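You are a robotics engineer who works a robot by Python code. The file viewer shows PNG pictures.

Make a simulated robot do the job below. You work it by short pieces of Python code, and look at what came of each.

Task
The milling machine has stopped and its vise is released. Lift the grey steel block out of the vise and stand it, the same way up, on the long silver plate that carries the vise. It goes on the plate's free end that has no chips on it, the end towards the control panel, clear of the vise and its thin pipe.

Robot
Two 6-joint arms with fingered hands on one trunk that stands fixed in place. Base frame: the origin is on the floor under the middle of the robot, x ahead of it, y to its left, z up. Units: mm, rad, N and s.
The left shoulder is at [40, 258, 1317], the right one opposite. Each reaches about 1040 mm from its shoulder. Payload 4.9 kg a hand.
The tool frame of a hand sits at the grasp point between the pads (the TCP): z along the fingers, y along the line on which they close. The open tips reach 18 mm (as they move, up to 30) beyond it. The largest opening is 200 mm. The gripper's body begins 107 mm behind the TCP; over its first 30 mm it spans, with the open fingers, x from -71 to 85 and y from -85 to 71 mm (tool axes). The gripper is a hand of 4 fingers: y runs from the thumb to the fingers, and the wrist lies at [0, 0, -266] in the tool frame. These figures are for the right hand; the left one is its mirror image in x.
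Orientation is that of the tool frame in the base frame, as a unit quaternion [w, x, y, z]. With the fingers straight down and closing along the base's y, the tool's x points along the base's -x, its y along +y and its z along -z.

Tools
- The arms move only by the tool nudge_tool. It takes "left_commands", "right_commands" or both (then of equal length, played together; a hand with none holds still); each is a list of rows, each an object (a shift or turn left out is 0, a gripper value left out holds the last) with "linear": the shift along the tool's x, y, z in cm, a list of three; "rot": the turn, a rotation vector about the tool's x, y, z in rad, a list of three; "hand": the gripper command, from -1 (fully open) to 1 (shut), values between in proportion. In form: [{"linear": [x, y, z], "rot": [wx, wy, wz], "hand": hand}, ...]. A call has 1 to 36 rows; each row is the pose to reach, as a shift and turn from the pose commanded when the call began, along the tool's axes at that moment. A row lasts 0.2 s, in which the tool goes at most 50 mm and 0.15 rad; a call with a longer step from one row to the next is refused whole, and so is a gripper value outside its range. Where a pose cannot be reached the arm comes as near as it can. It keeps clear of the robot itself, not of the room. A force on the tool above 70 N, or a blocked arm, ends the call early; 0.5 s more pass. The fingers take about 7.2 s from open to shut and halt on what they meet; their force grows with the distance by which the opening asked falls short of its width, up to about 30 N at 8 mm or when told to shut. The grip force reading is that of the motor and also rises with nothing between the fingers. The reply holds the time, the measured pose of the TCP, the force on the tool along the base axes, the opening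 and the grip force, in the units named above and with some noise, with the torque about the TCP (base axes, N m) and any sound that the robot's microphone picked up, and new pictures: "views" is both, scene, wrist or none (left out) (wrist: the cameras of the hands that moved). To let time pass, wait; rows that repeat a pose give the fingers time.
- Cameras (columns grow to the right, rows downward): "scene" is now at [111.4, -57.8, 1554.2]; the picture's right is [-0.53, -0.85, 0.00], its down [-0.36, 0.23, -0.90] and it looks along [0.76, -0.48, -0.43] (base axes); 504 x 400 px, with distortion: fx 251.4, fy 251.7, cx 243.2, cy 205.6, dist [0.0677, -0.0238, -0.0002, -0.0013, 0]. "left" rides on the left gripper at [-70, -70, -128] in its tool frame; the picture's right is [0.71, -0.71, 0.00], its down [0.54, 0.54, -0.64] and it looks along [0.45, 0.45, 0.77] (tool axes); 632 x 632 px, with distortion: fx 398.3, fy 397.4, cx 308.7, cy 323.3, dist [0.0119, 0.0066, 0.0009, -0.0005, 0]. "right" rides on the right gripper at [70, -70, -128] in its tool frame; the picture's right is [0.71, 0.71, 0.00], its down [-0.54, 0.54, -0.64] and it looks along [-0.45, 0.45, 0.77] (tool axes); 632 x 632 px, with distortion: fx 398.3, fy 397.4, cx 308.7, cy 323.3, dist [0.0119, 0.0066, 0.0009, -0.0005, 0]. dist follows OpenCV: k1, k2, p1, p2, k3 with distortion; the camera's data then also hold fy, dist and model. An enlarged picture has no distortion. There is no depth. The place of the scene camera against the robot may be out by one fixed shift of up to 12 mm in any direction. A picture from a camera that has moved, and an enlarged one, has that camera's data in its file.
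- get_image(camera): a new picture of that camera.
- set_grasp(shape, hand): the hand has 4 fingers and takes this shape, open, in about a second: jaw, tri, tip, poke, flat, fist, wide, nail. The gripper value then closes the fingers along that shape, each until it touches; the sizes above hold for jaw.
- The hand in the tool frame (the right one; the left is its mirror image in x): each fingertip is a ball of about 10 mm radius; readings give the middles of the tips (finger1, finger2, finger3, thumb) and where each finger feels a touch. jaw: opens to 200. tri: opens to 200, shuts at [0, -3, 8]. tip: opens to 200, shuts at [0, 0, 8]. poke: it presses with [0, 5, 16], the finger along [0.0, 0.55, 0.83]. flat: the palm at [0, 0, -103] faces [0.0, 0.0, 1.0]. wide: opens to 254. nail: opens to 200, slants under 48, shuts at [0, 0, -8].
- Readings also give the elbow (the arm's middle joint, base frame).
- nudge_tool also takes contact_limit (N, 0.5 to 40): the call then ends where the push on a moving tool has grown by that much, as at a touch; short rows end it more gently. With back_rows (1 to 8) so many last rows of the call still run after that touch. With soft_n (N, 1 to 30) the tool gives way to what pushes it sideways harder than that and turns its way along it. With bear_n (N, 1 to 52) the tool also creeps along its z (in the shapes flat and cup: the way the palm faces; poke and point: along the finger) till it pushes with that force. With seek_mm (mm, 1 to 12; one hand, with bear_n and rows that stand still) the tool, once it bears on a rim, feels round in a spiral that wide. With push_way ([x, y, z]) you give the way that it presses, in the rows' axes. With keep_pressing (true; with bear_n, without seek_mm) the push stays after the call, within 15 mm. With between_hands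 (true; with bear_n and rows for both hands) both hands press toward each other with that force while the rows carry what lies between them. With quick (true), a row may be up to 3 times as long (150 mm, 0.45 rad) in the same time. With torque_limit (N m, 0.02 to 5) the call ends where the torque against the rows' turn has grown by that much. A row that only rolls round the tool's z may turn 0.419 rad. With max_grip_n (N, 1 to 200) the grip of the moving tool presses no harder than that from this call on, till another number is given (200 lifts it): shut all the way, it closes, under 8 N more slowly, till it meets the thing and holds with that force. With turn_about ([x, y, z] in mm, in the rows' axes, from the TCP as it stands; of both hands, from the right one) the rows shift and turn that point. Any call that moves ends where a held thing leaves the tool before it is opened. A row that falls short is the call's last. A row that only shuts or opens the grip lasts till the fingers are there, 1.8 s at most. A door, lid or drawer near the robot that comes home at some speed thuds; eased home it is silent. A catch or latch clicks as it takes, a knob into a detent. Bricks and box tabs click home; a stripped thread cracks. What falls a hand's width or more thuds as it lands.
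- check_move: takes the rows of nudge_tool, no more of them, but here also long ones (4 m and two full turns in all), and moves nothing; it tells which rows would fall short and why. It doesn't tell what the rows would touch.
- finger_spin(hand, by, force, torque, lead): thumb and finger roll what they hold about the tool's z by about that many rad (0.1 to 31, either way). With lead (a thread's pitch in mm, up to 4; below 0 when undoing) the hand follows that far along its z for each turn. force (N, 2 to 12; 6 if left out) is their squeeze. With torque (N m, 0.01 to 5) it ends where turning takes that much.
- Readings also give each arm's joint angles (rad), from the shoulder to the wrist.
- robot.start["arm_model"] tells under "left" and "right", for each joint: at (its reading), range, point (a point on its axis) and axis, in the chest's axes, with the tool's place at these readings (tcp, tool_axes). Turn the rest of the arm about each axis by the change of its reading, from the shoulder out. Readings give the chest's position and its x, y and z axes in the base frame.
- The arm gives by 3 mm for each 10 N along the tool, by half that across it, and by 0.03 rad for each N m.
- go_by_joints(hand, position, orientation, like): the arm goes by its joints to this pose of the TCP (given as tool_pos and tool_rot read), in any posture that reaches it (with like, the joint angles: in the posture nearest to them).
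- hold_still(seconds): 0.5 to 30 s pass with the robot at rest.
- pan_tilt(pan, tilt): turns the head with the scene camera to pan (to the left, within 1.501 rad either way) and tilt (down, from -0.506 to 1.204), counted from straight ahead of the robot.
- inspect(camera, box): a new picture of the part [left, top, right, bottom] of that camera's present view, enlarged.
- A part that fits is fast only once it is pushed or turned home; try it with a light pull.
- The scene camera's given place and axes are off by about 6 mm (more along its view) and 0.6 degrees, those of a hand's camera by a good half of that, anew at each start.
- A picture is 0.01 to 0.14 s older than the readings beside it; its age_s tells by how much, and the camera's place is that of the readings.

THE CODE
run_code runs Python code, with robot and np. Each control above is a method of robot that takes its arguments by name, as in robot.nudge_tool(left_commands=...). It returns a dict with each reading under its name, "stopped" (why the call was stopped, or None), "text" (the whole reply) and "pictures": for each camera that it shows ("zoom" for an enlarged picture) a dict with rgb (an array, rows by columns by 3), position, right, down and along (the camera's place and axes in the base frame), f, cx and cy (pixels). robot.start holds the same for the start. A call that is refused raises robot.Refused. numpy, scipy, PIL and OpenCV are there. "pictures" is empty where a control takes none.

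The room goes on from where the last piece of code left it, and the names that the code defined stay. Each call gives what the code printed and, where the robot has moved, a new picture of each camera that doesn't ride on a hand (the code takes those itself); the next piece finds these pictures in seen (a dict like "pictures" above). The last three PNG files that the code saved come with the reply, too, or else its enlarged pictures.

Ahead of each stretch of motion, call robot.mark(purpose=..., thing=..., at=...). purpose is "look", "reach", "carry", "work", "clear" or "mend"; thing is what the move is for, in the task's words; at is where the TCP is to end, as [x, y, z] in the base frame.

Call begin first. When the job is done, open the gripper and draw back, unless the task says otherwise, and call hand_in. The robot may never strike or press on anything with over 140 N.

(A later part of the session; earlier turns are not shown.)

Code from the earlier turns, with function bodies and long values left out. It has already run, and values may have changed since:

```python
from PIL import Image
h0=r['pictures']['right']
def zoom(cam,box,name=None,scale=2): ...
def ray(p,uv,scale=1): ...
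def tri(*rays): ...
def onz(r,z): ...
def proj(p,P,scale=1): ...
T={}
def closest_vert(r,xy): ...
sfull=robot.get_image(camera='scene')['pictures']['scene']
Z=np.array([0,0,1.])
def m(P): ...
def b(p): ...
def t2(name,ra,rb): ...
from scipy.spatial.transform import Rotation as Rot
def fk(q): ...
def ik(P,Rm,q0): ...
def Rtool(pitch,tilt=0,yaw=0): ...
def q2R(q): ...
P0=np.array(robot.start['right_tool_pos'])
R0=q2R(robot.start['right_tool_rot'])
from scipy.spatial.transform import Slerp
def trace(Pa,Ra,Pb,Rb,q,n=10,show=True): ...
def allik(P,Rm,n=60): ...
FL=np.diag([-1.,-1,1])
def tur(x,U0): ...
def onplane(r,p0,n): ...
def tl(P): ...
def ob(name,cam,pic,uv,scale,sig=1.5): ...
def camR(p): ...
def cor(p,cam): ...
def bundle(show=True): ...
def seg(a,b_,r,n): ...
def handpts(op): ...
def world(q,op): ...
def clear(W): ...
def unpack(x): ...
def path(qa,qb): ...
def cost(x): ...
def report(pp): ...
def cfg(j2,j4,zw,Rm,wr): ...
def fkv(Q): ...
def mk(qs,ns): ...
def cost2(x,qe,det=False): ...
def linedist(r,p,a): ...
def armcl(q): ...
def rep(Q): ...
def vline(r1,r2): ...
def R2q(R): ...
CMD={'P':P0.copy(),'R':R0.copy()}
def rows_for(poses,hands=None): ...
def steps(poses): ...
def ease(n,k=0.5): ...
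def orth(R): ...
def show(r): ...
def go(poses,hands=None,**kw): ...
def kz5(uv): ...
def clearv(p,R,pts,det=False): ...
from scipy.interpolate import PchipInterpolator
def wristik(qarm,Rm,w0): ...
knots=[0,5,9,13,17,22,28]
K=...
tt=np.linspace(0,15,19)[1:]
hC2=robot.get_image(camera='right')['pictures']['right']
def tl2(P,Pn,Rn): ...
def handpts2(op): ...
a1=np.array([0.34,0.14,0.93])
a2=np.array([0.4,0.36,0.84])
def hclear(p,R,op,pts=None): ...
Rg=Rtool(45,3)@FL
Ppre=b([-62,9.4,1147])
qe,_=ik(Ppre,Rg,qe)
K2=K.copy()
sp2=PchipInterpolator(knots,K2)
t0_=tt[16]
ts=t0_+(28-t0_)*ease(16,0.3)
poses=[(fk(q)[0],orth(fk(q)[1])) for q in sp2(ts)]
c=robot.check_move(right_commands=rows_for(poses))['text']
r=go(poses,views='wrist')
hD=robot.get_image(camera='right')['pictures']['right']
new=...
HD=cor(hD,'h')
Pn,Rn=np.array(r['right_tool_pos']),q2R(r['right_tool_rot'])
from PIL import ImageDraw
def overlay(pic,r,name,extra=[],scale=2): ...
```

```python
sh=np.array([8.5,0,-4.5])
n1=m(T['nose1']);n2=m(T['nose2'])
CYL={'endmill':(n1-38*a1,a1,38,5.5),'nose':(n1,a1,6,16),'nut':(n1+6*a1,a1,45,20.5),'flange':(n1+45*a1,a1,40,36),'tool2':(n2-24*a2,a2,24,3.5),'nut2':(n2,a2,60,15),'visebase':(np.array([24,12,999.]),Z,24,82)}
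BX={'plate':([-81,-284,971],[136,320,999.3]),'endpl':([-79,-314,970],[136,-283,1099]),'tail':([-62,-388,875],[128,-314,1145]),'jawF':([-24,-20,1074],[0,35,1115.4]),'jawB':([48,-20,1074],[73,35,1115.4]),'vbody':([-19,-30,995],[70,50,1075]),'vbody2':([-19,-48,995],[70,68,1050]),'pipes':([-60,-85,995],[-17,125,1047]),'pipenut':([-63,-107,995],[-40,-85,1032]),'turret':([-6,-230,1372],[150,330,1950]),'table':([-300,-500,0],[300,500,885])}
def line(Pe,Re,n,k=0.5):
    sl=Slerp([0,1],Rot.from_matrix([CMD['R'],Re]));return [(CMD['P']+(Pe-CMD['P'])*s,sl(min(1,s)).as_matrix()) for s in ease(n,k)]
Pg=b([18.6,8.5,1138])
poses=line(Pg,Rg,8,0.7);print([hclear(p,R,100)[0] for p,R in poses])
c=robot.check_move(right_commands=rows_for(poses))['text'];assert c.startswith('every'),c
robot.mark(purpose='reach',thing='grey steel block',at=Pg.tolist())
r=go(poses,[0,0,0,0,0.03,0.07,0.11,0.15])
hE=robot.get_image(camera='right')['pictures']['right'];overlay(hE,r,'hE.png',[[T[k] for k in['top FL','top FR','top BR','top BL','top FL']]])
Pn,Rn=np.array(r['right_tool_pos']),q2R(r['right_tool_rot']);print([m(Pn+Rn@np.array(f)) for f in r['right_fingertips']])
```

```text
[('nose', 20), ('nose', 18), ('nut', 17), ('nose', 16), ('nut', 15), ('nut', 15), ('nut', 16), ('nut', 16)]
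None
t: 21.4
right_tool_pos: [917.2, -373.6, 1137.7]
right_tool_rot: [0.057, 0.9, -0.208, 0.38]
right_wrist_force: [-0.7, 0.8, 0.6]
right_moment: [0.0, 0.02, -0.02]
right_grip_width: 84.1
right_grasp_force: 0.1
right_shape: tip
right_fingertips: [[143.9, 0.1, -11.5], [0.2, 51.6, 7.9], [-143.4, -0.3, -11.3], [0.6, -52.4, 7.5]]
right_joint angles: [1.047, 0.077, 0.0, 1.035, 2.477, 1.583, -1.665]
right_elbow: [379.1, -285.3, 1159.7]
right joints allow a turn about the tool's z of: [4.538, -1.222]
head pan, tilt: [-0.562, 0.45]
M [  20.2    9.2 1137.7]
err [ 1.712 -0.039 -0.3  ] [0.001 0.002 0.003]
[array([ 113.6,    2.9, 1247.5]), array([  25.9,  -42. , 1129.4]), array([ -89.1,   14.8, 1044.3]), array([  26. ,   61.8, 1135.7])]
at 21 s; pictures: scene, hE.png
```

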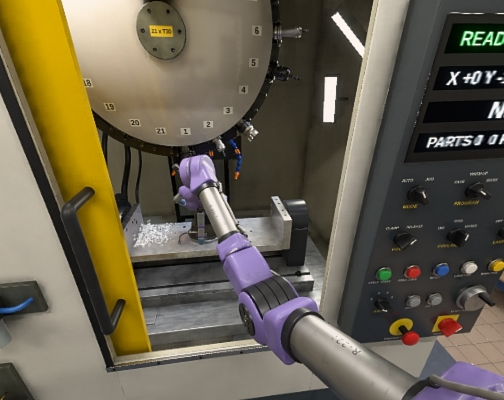

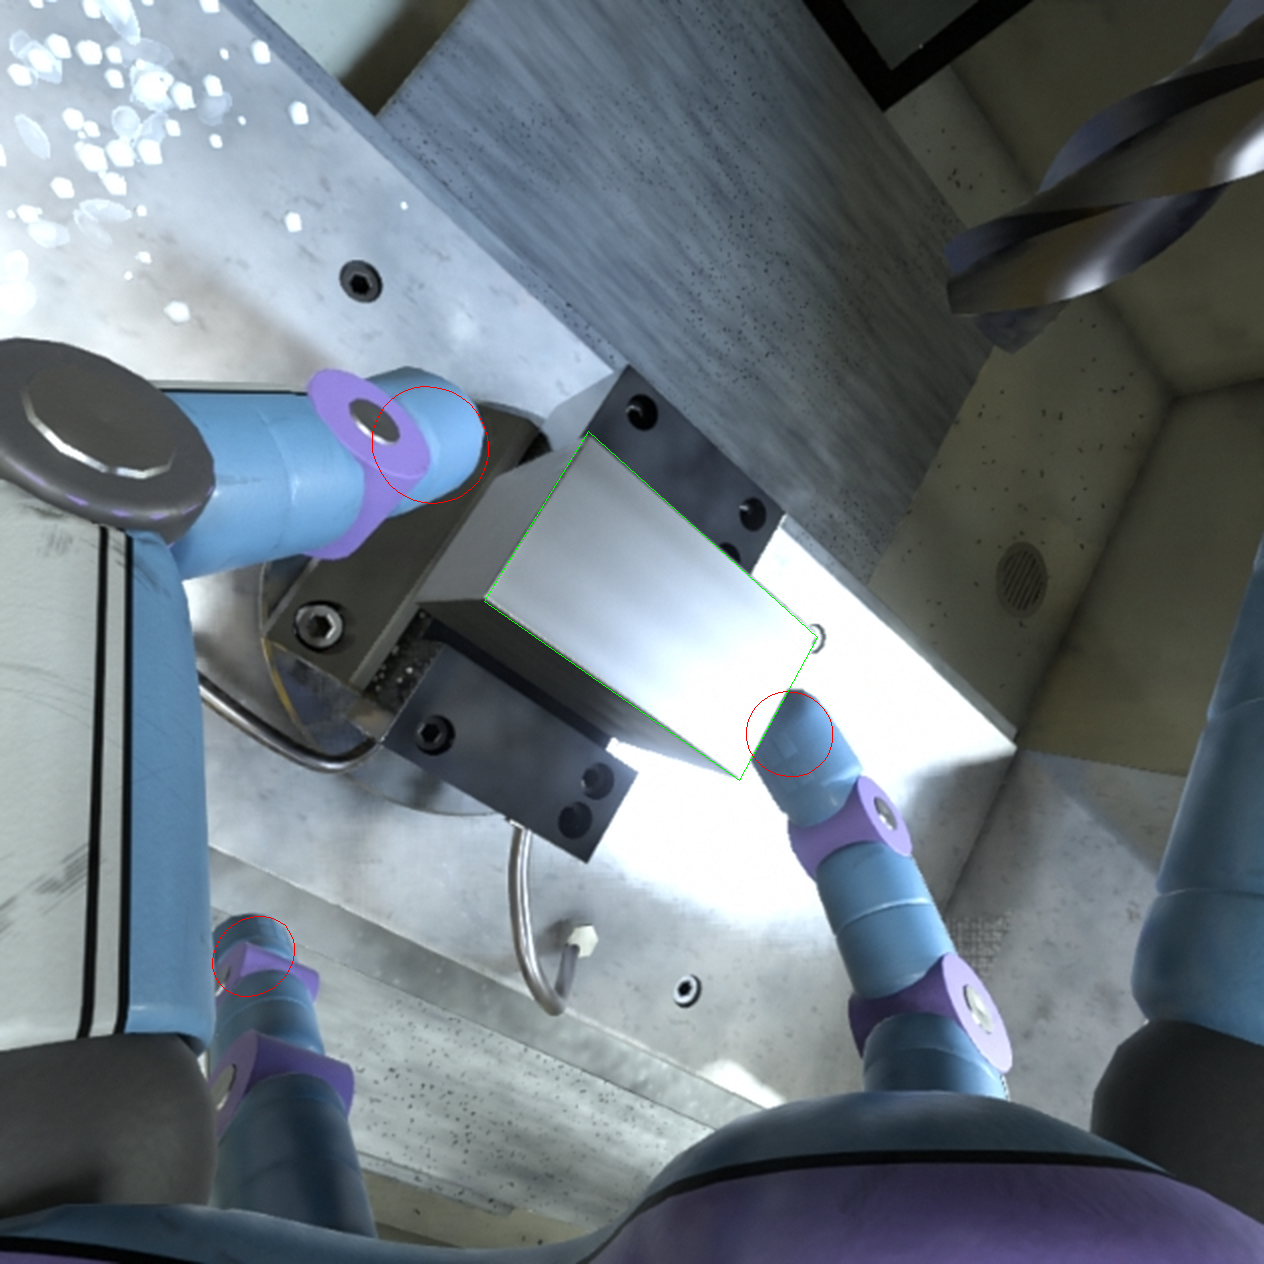

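```python
HE=cor(hE,'h');o,d=ray(HE,(985,305),2);P=T['endmill tip'];print('endmill',m(P),m(o+d*np.dot(P-o,d)))
robot.mark(purpose='reach',thing='grey steel block',at=Pg.tolist())
r=go([(Pg,Rg)],[1.0])
hF=robot.get_image(camera='right')['pictures']['right'];overlay(hF,r,'hF.png',[[T[k] for k in['top FL','top FR','top BR','top BL','top FL']]])
Pn,Rn=np.array(r['right_tool_pos']),q2R(r['right_tool_rot']);print([m(Pn+Rn@np.array(f)) for f in r['right_fingertips']]);rF=r
```

```text
endmill [  38.2   39.9 1228.2] [  38.2   39.4 1228.4]
None
t: 23.2
right_tool_pos: [917.6, -373.9, 1137.0]
right_tool_rot: [0.057, 0.9, -0.208, 0.38]
right_wrist_force: [2.4, 2.0, 0.9]
right_mean force: [0.63, 0.39, -0.02]
right_moment: [-0.01, 0.04, 0.0]
right_grip_width: 61.7
right_grasp_force: 29.8
right_shape: tip
right_fingertips: [[130.4, -0.3, -1.5], [0.6, 40.8, 6.7], [-132.9, -0.3, -1.9], [0.5, -37.1, 6.6]]
right_touch: [-, [0.2, 35.5, 7.2], -, [-0.5, -30.4, 7.4]]
right_joint angles: [1.047, 0.077, 0.0, 1.033, 2.477, 1.581, -1.665]
right_elbow: [379.1, -285.3, 1159.7]
right joints allow a turn about the tool's z of: [4.538, -1.222]
head pan, tilt: [-0.562, 0.45]
M [  20.7    9.1 1137. ]
err [ 2.112 -0.339 -1.   ] [0.001 0.002 0.003]
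[array([ 111.7,    4.1, 1230.3]), array([  25.8,  -31.4, 1130.4]), array([ -74.5,   14.6, 1044.4]), array([  25.7,   46.3, 1134.8])]
at 23 s; pictures: scene, hF.png
```

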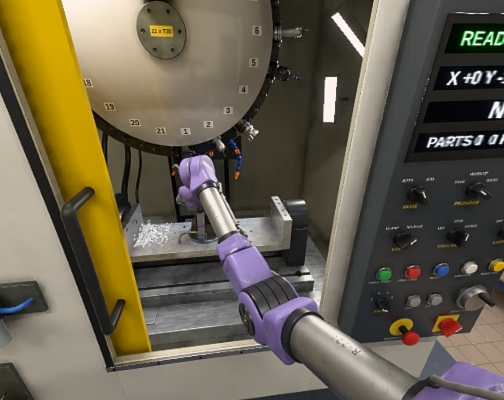

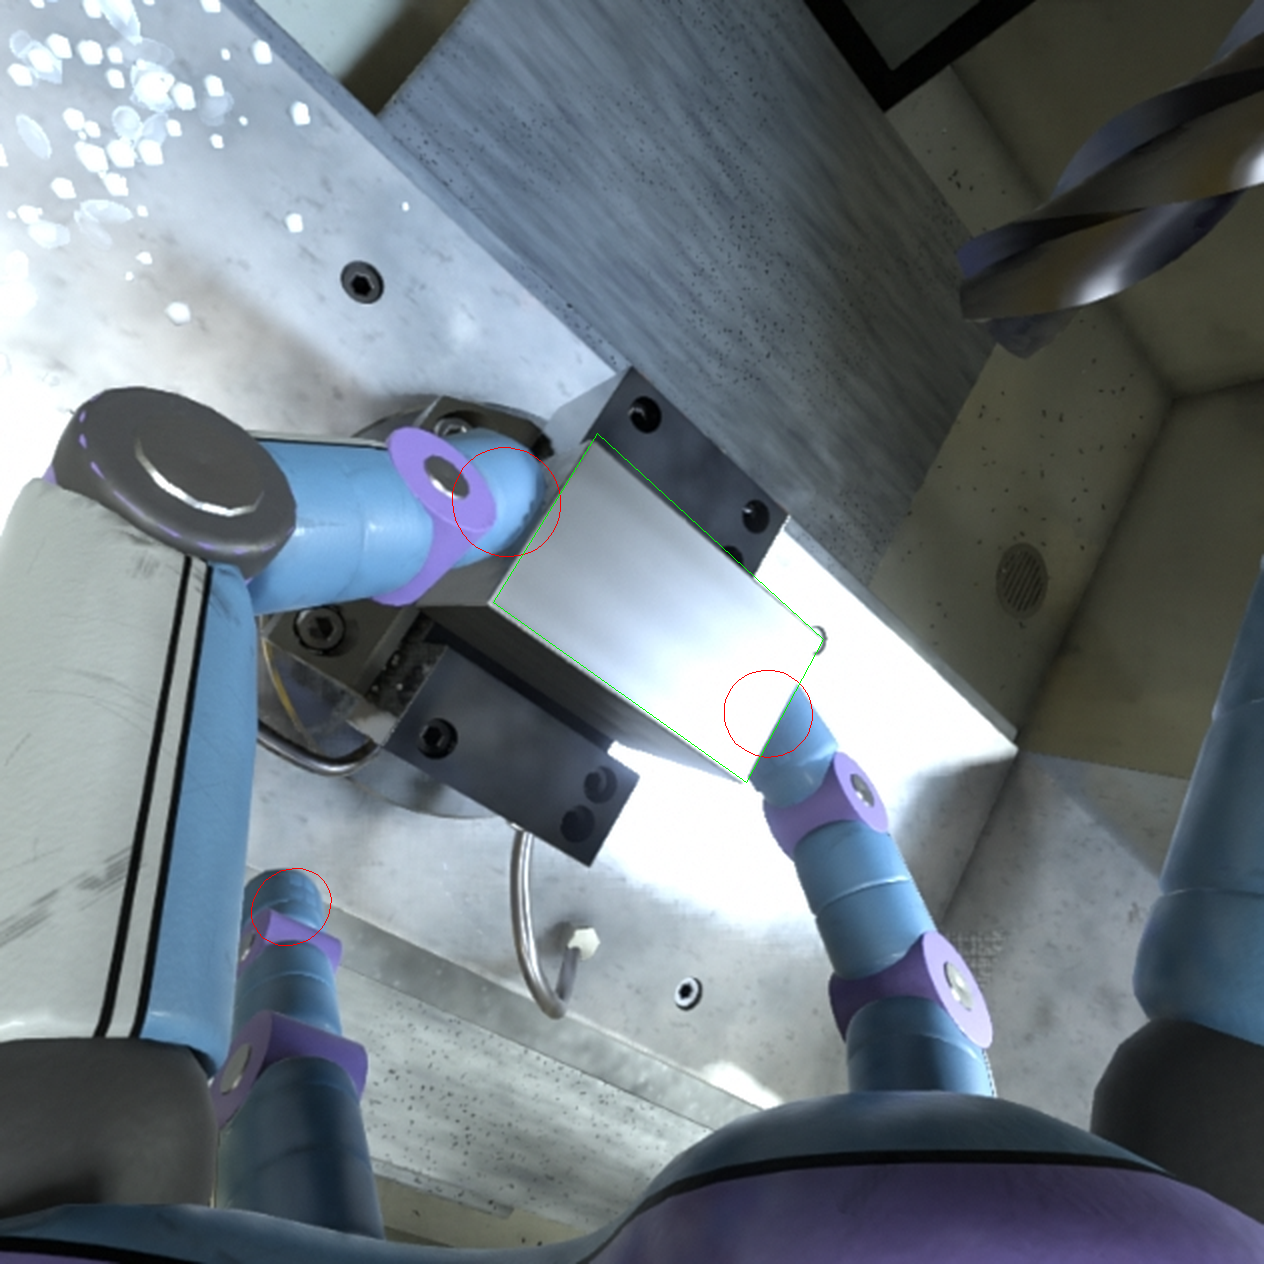

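```python
c=robot.check_move(right_commands=rows_for([(Pg,Rg)]));ft=np.array(c['right fingertips at the last pose, as now bent (base frame)']);print(((ft-Pg)@Rg).round(1))
g=robot.get_image(camera='right');print(g['text'])
zF=zoom('right',[90,300,330,540],'zF.png',2)
```

```text
[[ 130.8    0.1   -2.3]
 [   0.2   41.4    7. ]
 [-132.3    0.5   -2. ]
 [   0.4  -37.     7.4]]
taken
{'position': array([ 905.6, -298.5, 1280.2]), 'right': array([ 0.148, -0.875,  0.461]), 'down': array([-0.988, -0.147,  0.039]), 'along': array([ 0.033, -0.461, -0.887]), 'f': 1051.5, 'cx': 575.1, 'cy': 61.7, 'age_s': 0.048} (632, 632, 3)
at 23 s; pictures: scene, zF.png
```

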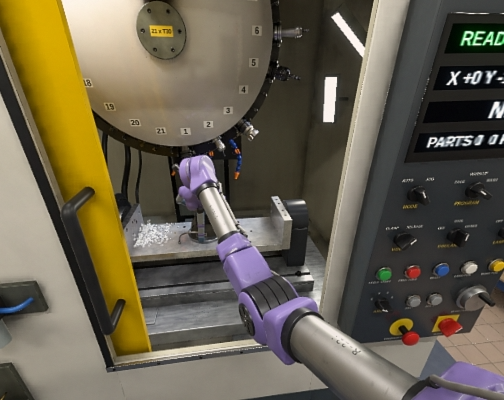

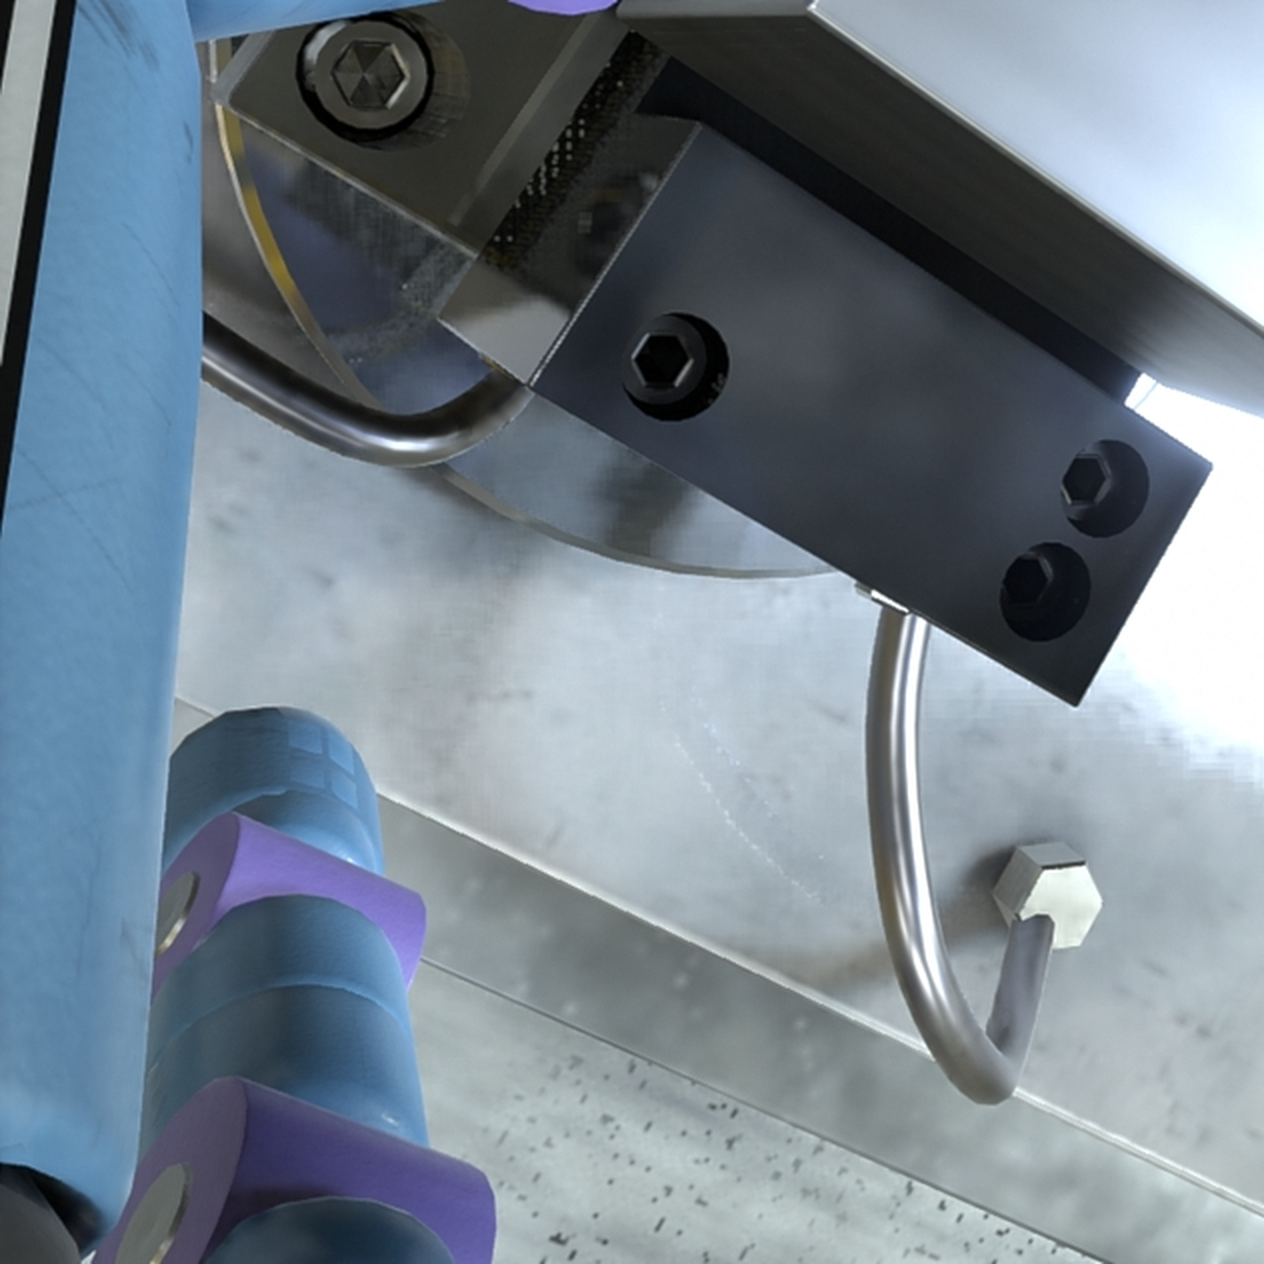

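```python
Pl=b([17.5,1.0,1171])
poses=line(Pl,Rg,7,0.6);print([hclear(p,R,62)[0] for p,R in poses])
robot.mark(purpose='carry',thing='grey steel block',at=b([-20,-180,1042]).tolist())
r=go(poses,contact_limit=25)
def block_in_tool(r):
    Pn,Rn=np.array(r['right_tool_pos']),q2R(r['right_tool_rot']);return Pn,Rn
Pf,Rf=block_in_tool(rF)
BT=np.array([(T[k]-Pf)@Rf for k in['top FL','top FR','top BR','top BL','top FL']])
Pn,Rn=block_in_tool(r)
hG=robot.get_image(camera='right')['pictures']['right'];overlay(hG,r,'hG.png',[BT@Rn.T+Pn])
```

```text
[('nut', 15), ('nut', 14), ('nut', 14), ('nut', 15), ('nut', 17), ('flange', 19), ('flange', 17)]
None
t: 25.1
right_tool_pos: [911.2, -379.4, 1170.4]
right_tool_rot: [0.057, 0.9, -0.207, 0.379]
right_wrist_force: [0.1, 0.0, -8.8]
right_moment: [0.06, 0.06, -0.02]
right_grip_width: 61.4
right_grasp_force: 29.9
right_shape: tip
right_fingertips: [[115.8, 0.2, 6.7], [0.6, 40.8, 6.7], [-115.2, 0.0, 6.5], [0.2, -35.8, 7.4]]
right_touch: [-, [-0.7, 35.3, 8.3], -, [-0.1, -30.1, 6.7]]
right_joint angles: [1.086, 0.087, 0.0, 1.052, 2.457, 1.658, -1.717]
right_elbow: [384.5, -289.8, 1174.3]
right joints allow a turn about the tool's z of: [4.712, -1.222]
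head pan, tilt: [-0.562, 0.45]
M [  17.1    1.4 1170.4]
err [-0.161  0.519 -0.6  ] [ 0.002 -0.     0.001]
at 25 s; pictures: scene, hG.png
```

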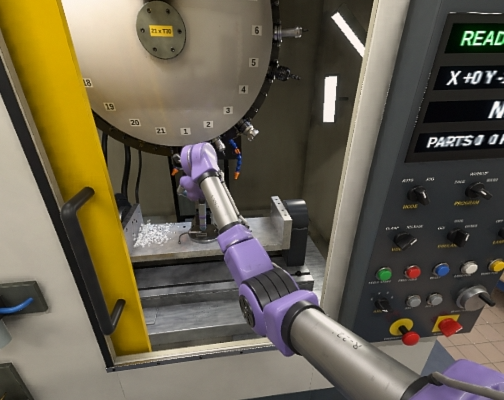

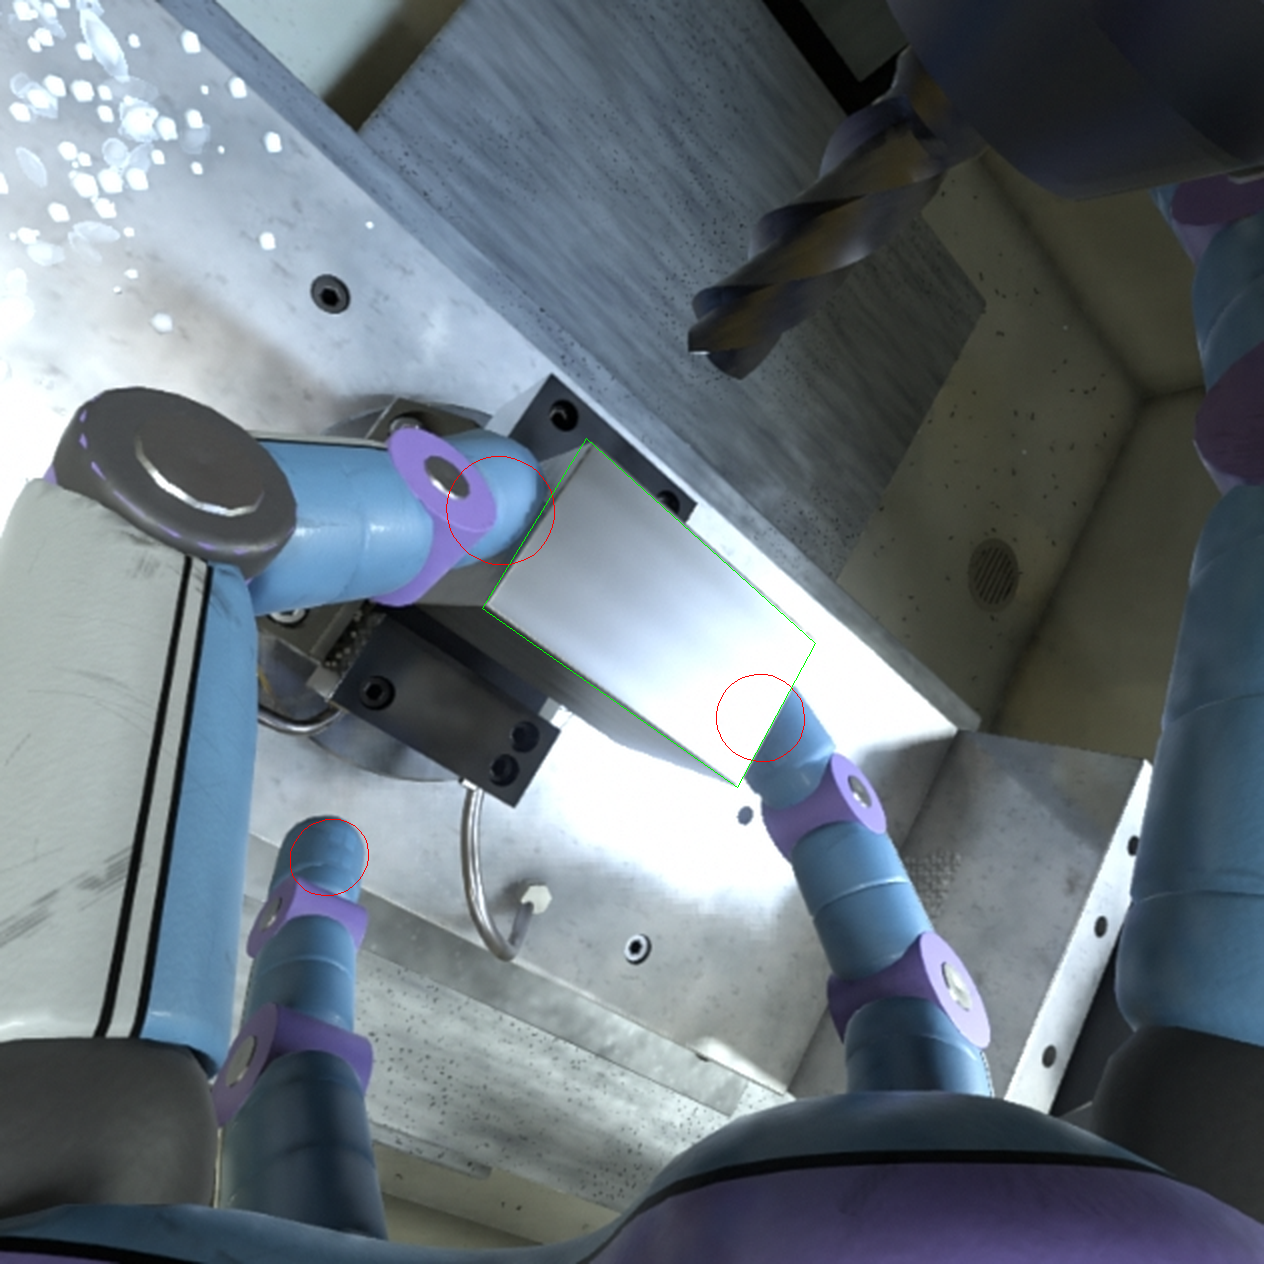

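```python
HG=cor(hG,'h')
print('finger2',[tl2(onplane(ray(HG,uv,2),Pn+Rn[:,0]*x,Rn[:,0]),Pn,Rn) for uv,x in [((957,988),13),((861,791),12)]])
print('finger3',[tl2(onplane(ray(HG,uv,2),Pn+Rn[:,1]*y,Rn[:,1]),Pn,Rn) for uv,y in [((271,913),-12)]])
t2('tbolt',ray(cor(sfull,'s'),(895,824),3),ray(HD,(800,953),2))
t2('pipe bend',ray(HG,(505,952),2),ray(HE,(553,1007),2))
t2('pipe bend2',ray(HD,(666,784),2),ray(HE,(553,1007),2))
def handpts3(spare=115,op=62):
    P=[];rt=op/2+10
    for sg in(1,-1):
        ch=[(0,sg*54,-112),(0,sg*(60+0.45*rt),-56),(0,sg*(24+0.85*rt),-16),(0,sg*rt,8)]
        for i in range(3): P+=seg(ch[i],ch[i+1],[13.5,13,10.5][i],8)
        ch=[(sg*54,0,-114),(sg*97,0,-68),(sg*127,0,-36),(sg*145,0,-12)] if spare>140 else [(sg*54,0,-114),(sg*85,0,-60),(sg*106,0,-22),(sg*115,0,7)]
        for i in range(3): P+=seg(ch[i],ch[i+1],[13.5,13,11][i],8)
    return np.r_[np.array(P),handpts2(op)[96:]]
Bc=np.array([24.2,9.3,1120.7])
BP=np.array([np.r_[(b(Bc+[i*17.5,j*32.4,k*25.6])-Pf)@Rf,0] for i in(-1,0,1) for j in np.linspace(-1,1,7) for k in(-1,0,1)])
BX['pipes']=([-78,-100,995],[-17,125,1050])
way=np.array([[17.5,1,1171],[10,-45,1171],[-8,-105,1166],[-21,-155,1140],[-26,-178,1095],[-26,-180,1049]])
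d=np.r_[0,np.cumsum(np.linalg.norm(np.diff(way,axis=0),axis=1))];cs=PchipInterpolator(d/d[-1],way)
YAW=-15
poses=[(b(cs(s)),Rtool(45,3,YAW*np.sin(min(1,s/0.8)*np.pi/2)**2)@FL) for s in np.minimum(ease(16,0.75),1)]
for p,R in poses: print(m(p),hclear(p,R,62,handpts3())[:3],hclear(p,R,62,BP)[:2])
Rp=poses[-1][1]
print('down',hclear(b([-26,-180,1040]),Rp,62,handpts3()),hclear(b([-26,-180,1040]),Rp,62,handpts3(145,86)),hclear(b([-26,-180,1041.2]),Rp,62,BP))
q=np.array(r['right_joint angles']);QQ=[]
for p,R in poses: q,e=ik(p,R,q);QQ.append(q)
print(np.array(QQ)[:,4].round(2),m(fk(q)[2][3]),m(fk(q)[2][4]),m(fk(q)[2][5]))
print(steps(poses),robot.check_move(right_commands=rows_for(poses+[(b([-26,-180,1034]),Rp)]))['text'])
```

```text
finger2 [array([ 13. ,  69.9, -51. ]), array([ 12. ,  56.8, -12.1])]
finger3 [array([-108.9,  -12. ,  -18.3])]
tbolt [ 661.4 -653.7  866.7] M [ -95.5 -352.1  866.7] [0.4, 0.4]
pipe bend [ 796.1 -418.8 1034.9] M [ -71.   -82.4 1034.9] [0.3, 0.3]
pipe bend2 [ 795.5 -419.4 1034.7] M [ -71.4  -83.3 1034.7] [0.7, 0.7]
[  17.    -3.4 1171. ] [('nut', 22), ('pipes', 24), ('jawF', 24)] [('jawF', 14), ('jawB', 17)]
[  16.2   -9.7 1171. ] [('pipes', 24), ('jawF', 25), ('nut', 28)] [('jawF', 14), ('jawB', 17)]
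[  14.8  -19.3 1171. ] [('pipes', 24), ('jawF', 27), ('turret', 30)] [('jawF', 14), ('jawB', 18)]
[  12.4  -33.2 1171. ] [('pipes', 24), ('jawF', 30), ('turret', 31)] [('jawF', 14), ('jawB', 20)]
[   8.5  -51.6 1170.9] [('pipes', 24), ('turret', 33), ('tool2', 35)] [('jawF', 14), ('jawB', 22)]
[   1.8  -74.3 1169.7] [('pipes', 23), ('tool2', 31), ('turret', 36)] [('jawF', 24), ('jawB', 35)]
[  -6.4  -99.5 1166.8] [('pipes', 20), ('pipenut', 41), ('turret', 42)] [('jawF', 47), ('jawB', 59)]
[ -13.8 -126.4 1159.3] [('pipes', 16), ('pipenut', 37), ('turret', 49)] [('pipes', 67), ('jawF', 72)]
[ -20.  -150.7 1144. ] [('pipes', 23), ('pipenut', 35), ('plate', 49)] [('pipes', 54), ('pipenut', 72)]
[ -23.7 -166.9 1124.6] [('plate', 31), ('pipes', 36), ('pipenut', 39)] [('pipes', 46), ('pipenut', 57)]
[ -25.8 -176.8 1102.1] [('plate', 13), ('endpl', 39), ('pipes', 46)] [('pipes', 43), ('pipenut', 46)]
[ -26.  -178.8 1084. ] [('plate', 7), ('endpl', 29), ('pipes', 39)] [('pipenut', 39), ('plate', 43)]
[ -26.  -179.6 1070. ] [('plate', 7), ('endpl', 24), ('pipes', 27)] [('plate', 29), ('pipenut', 39)]
[ -26.  -179.9 1060.2] [('plate', 7), ('pipes', 19), ('endpl', 23)] [('plate', 19), ('pipenut', 39)]
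[ -26.  -180.  1053.7] [('plate', 7), ('pipes', 15), ('endpl', 23)] [('plate', 12), ('pipenut', 39)]
[ -26. -180. 1049.] [('plate', 8), ('pipes', 12), ('endpl', 23)] [('plate', 8), ('pipenut', 39)]
down [('pipes', 6), ('plate', 13), ('pipenut', 19), ('endpl', 23)] [('pipes', -1), ('endpl', 18), ('pipenut', 18), ('plate', 22)] [('plate', 0), ('pipenut', 39), ('pipes', 45), ('endpl', 66)]
[2.46 2.47 2.47 2.48 2.47 2.46 2.43 2.42 2.42 2.44 2.47 2.49 2.51 2.52
 2.52 2.53] [-549.4 -261.2 1064.4] [-428.5 -225.  1101.1] [-210.  -140.9 1236.6]
[(4, 0.0), (6, 0.0), (10, 0.0), (14, 0.01), (19, 0.02), (24, 0.04), (27, 0.05), (29, 0.05), (29, 0.05), (26, 0.03), (25, 0.01), (18, 0.0), (14, 0.0), (10, 0.0), (7, 0.0), (5, 0.0)] every row is in reach
right fingertips at the last pose, as now bent (base frame): [[860.0, -584.0, 1110.0], [774.0, -561.0, 1027.0], [739.0, -473.0, 948.0], [823.0, -502.0, 1031.0]]
at 25 s; pictures: scene
```

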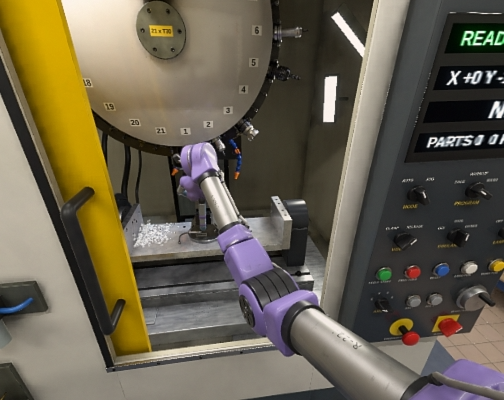

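```python
BX['pipes']=([-78,-60,995],[-17,125,1050]);BX['pipe2']=([-78,-95,995],[-45,-60,1046])
way=np.array([[17.5,1,1171],[9,-45,1171],[-12,-108,1166],[-30,-160,1138],[-37,-183,1090],[-29,-186,1049]])
d=np.r_[0,np.cumsum(np.linalg.norm(np.diff(way,axis=0),axis=1))];cs=PchipInterpolator(d/d[-1],way)
YAW=-10
poses=[(b(cs(s)),Rtool(45,3,YAW*np.sin(min(1,s/0.8)*np.pi/2)**2)@FL) for s in np.minimum(ease(16,0.8),1)]
print([hclear(p,R,62,handpts3())[0] for p,R in poses]);Rp=poses[-1][1]
print('down',hclear(b([-29,-186,1040]),Rp,62,handpts3()),hclear(b([-29,-186,1040]),Rp,62,handpts3(145,86)),hclear(b([-29,-186,1041.2]),Rp,62,BP))
c=robot.check_move(right_commands=rows_for(poses+[(b([-29,-186,1034]),Rp)]))['text'];assert c.startswith('every'),c
assert min(hclear(p,R,62,handpts3())[0][1] for p,R in poses)>=10
robot.mark(purpose='carry',thing='grey steel block',at=b([-29,-186,1041]).tolist())
r=go(poses)
Pn,Rn=block_in_tool(r)
hH=robot.get_image(camera='right')['pictures']['right'];overlay(hH,r,'hH.png',[BT@Rn.T+Pn])
sH=zoom('scene',[170,170,310,280],'sH.png',2)
```

```text
[('nut', 21), ('pipes', 24), ('pipes', 24), ('pipes', 24), ('pipes', 24), ('pipes', 23), ('pipe2', 25), ('pipe2', 27), ('pipe2', 40), ('plate', 36), ('plate', 23), ('plate', 19), ('endpl', 14), ('endpl', 12), ('endpl', 12), ('endpl', 11)]
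down [('endpl', 11), ('plate', 17), ('pipe2', 18), ('pipenut', 18)] [('endpl', 6), ('pipe2', 13), ('pipenut', 15), ('plate', 22)] [('plate', 0), ('pipenut', 45), ('pipe2', 57), ('endpl', 62)]
None
t: 28.7
right_tool_pos: [792.5, -530.4, 1047.2]
right_tool_rot: [0.091, 0.879, -0.284, 0.373]
right_wrist_force: [1.0, 0.2, -9.2]
right_moment: [0.05, 0.02, 0.01]
right_grip_width: 61.2
right_grasp_force: 30.0
right_shape: tip
right_fingertips: [[115.8, 0.2, 6.7], [0.6, 40.8, 6.7], [-115.2, 0.0, 6.5], [0.2, -35.8, 7.4]]
right_touch: [-, [-0.1, 34.7, 8.3], -, [0.1, -30.2, 7.2]]
right_joint angles: [0.644, 0.391, 0.0, 1.447, 2.649, 1.665, -1.567]
right_elbow: [272.4, -403.7, 1059.6]
right joints allow a turn about the tool's z of: [4.538, -1.396]
head pan, tilt: [-0.562, 0.45]
M [ -27.8 -185.3 1047.2]
err [ 1.391  0.087 -1.8  ] [ 0.001  0.001 -0.001]
{'position': array([ 111.8,  -57.8, 1553.5]), 'right': array([-0.533, -0.846,  0.   ]), 'down': array([-0.369,  0.232, -0.9  ]), 'along': array([ 0.762, -0.479, -0.436]), 'f': 909.3, 'cx': 263.0, 'cy': 128.2, 'age_s': 0.036} (396, 504, 3)
at 29 s; pictures: scene, hH.png, sH.png
```

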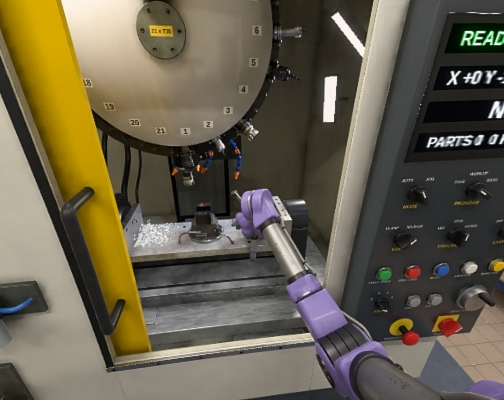

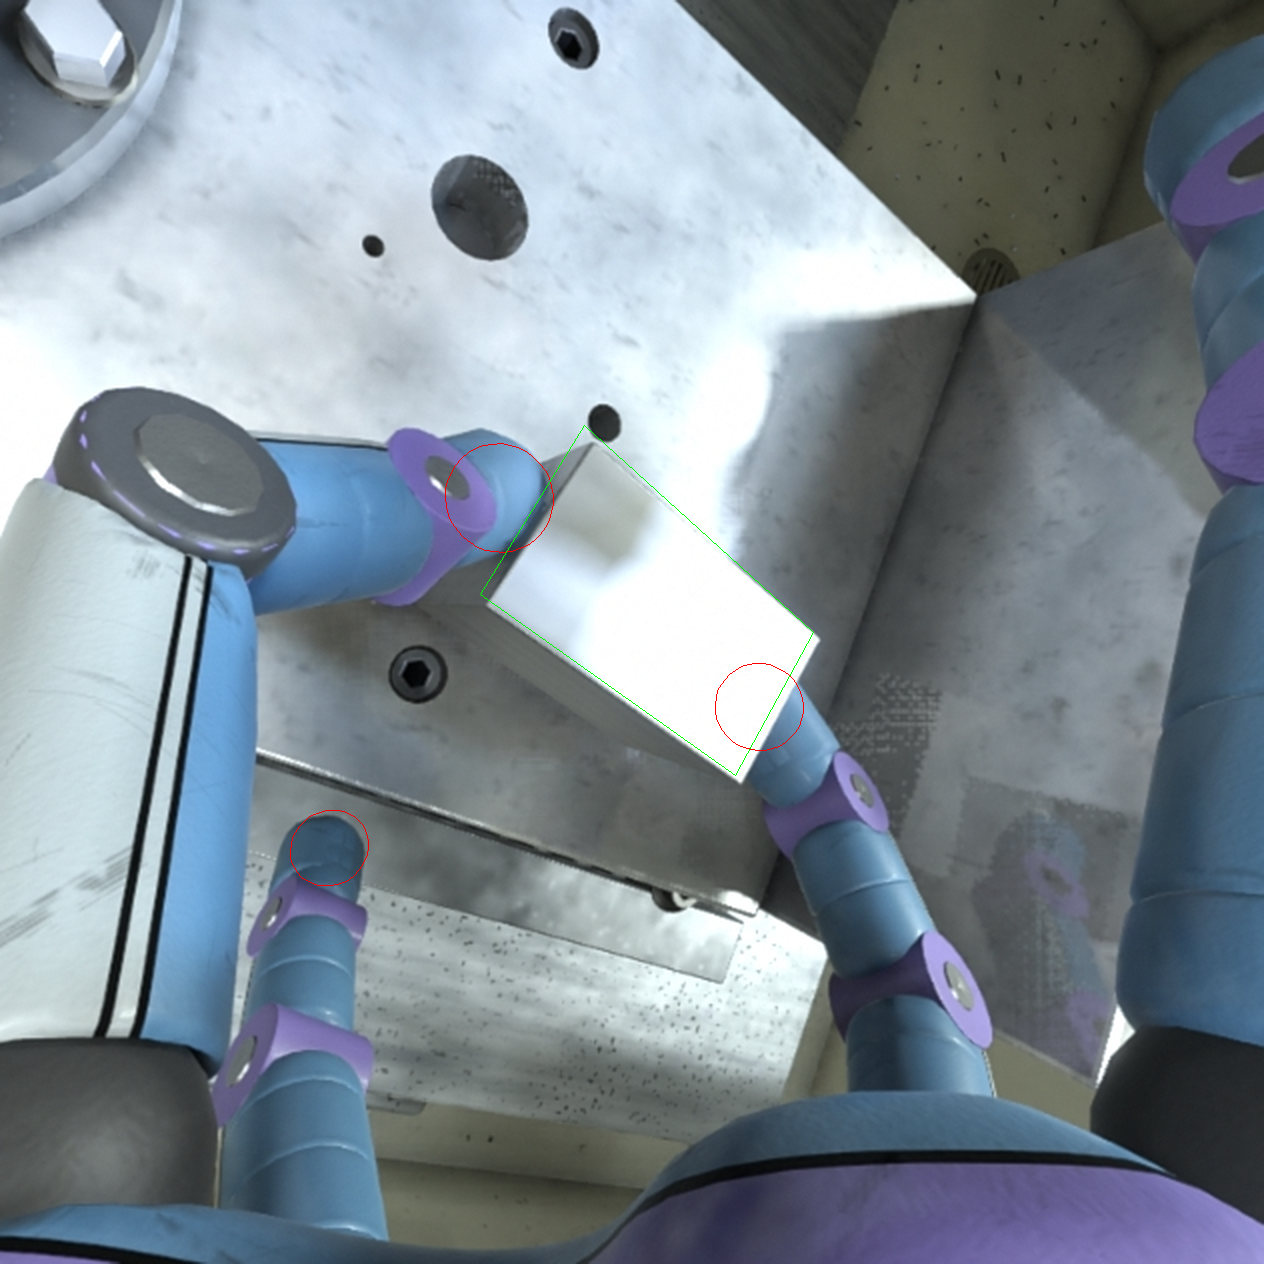

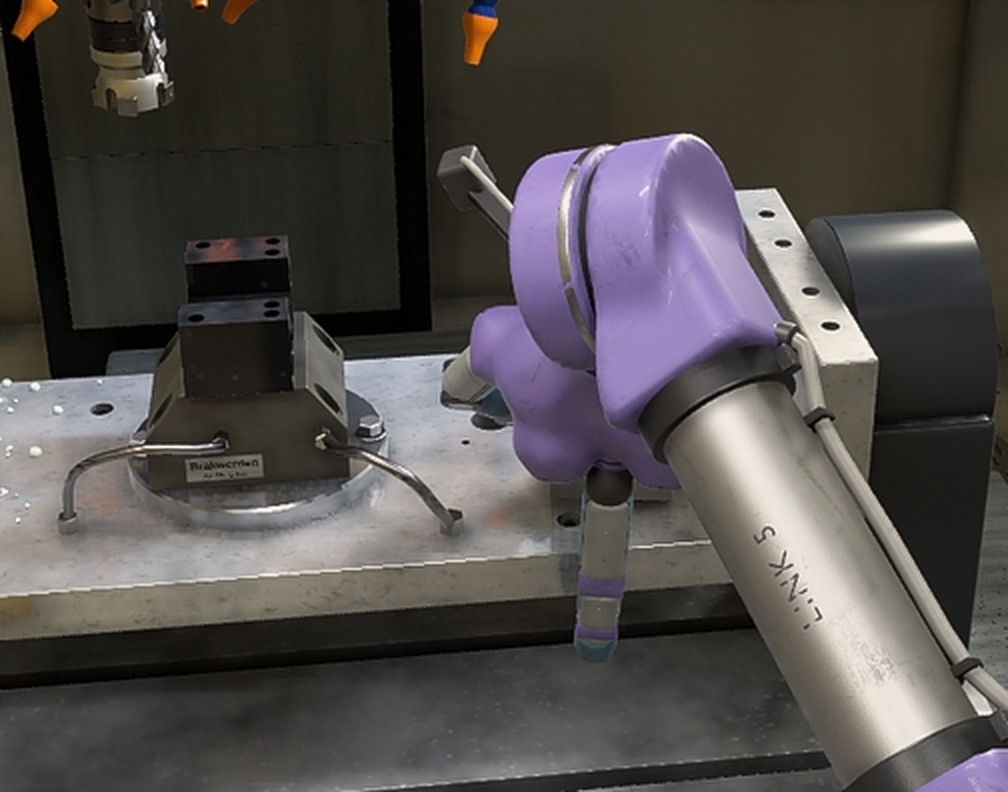

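```python
robot.mark(purpose='carry',thing='grey steel block',at=b([-29,-186,1041]).tolist())
poses=line(b([-29,-186,1036]),Rp,10,0)
r=go(poses,contact_limit=7)
Pn,Rn=block_in_tool(r)
hI=robot.get_image(camera='right')['pictures']['right'];overlay(hI,r,'hI.png',[BT@Rn.T+Pn])
```

```text
stopped in row 10 (right hand): the force on the tool changed by as much as was asked; the commanded pose now lies on the row's line, as far along as the tool got
t: 31.2
right_tool_pos: [790.0, -531.1, 1042.7]
right_tool_rot: [0.09, 0.878, -0.286, 0.372]
right_wrist_force: [-0.1, 0.3, -4.3]
right_moment: [0.08, -0.04, -0.04]
right_grip_width: 61.2
right_grasp_force: 29.8
right_shape: tip
right_fingertips: [[115.8, 0.2, 6.7], [1.4, 40.9, 7.4], [-115.2, 0.0, 6.5], [-0.4, -37.0, 7.1]]
right_touch: [-, [-0.1, 34.8, 6.9], -, [0.1, -30.4, 7.5]]
right_joint angles: [0.635, 0.391, 0.0, 1.449, 2.655, 1.653, -1.557]
right_elbow: [271.4, -398.6, 1059.6]
right joints allow a turn about the tool's z of: [4.538, -1.396]
head pan, tilt: [-0.562, 0.45]
stopped in row 10 (right hand): the force on the tool changed by as much as was asked; the commanded pose now lies on the row's line, as far along as the tool got
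M [ -29.8 -187.  1042.7]
err [-1.109 -0.613  6.7  ] [ 0.    -0.001  0.003]
at 31 s; pictures: scene, hI.png
```

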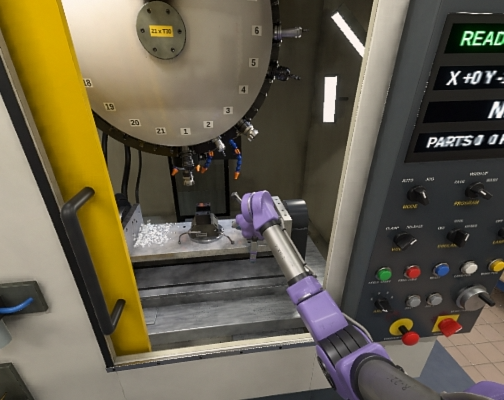

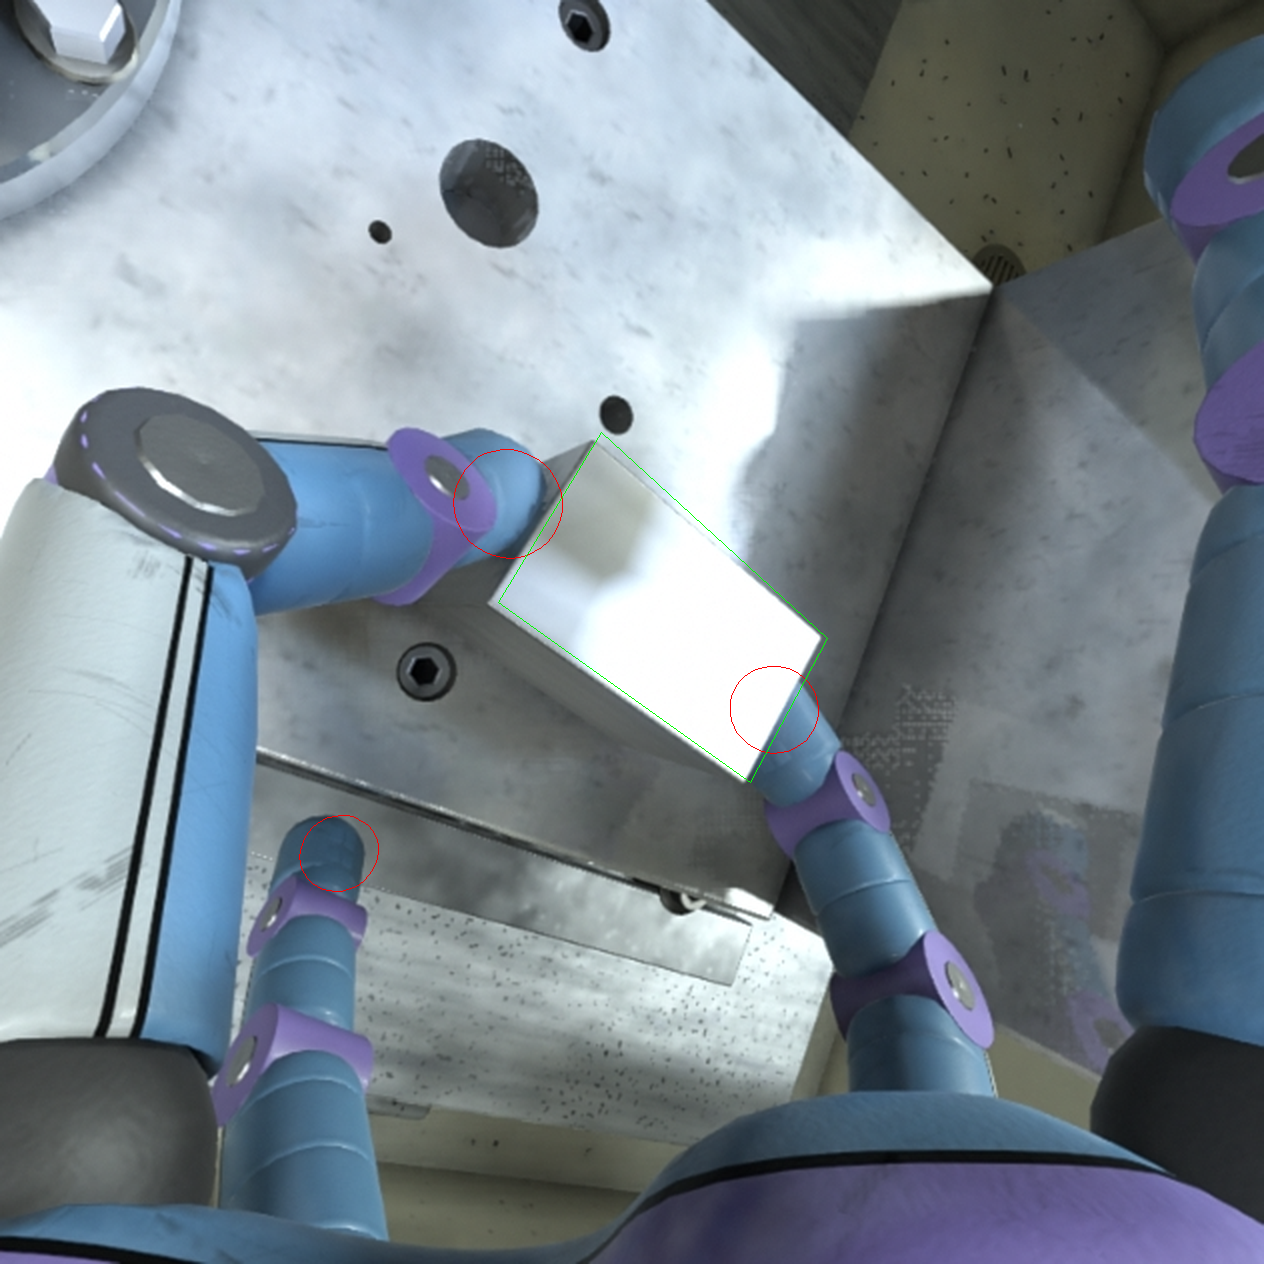

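```python
c=robot.check_move(right_commands=[{'linear':[0,0,0]}]);ft=np.array(c['right fingertips at the last pose, as now bent (base frame)'])
Pc=(ft-np.array(r['right_fingertips'])@Rp.T).mean(0);print('cmd',m(Pc))
CMD['P'],CMD['R']=b([-29,-186,m(Pc)[2]]),Rp.copy()
robot.mark(purpose='clear',thing='grey steel block',at=b([-230,-110,1140]).tolist())
r=robot.nudge_tool(right_commands=[{'hand':0.16}]);show(r)
Pn,Rn=block_in_tool(r)
hJ=robot.get_image(camera='right')['pictures']['right'];overlay(hJ,r,'hJ.png',[BT@Rn.T+Pn])
```

```text
cmd [ -29.3 -185.8 1040.9]
None
t: 33.0
right_tool_pos: [789.9, -531.0, 1042.9]
right_tool_rot: [0.09, 0.879, -0.285, 0.372]
right_wrist_force: [0.3, -0.9, -0.2]
right_mean force: [-0.42, 0.01, -1.25]
right_moment: [-0.02, -0.03, 0.0]
right_grip_width: 85.2
right_grasp_force: 0.1
right_shape: tip
right_fingertips: [[146.7, 0.2, -13.1], [-0.5, 52.3, 8.1], [-145.2, 0.1, -12.5], [0.3, -52.6, 8.4]]
right_joint angles: [0.635, 0.391, 0.0, 1.449, 2.655, 1.653, -1.557]
right_elbow: [269.8, -401.2, 1059.0]
right joints allow a turn about the tool's z of: [4.538, -1.396]
head pan, tilt: [-0.562, 0.45]
M [ -29.9 -187.  1042.9]
at 33 s; pictures: scene, hJ.png
```

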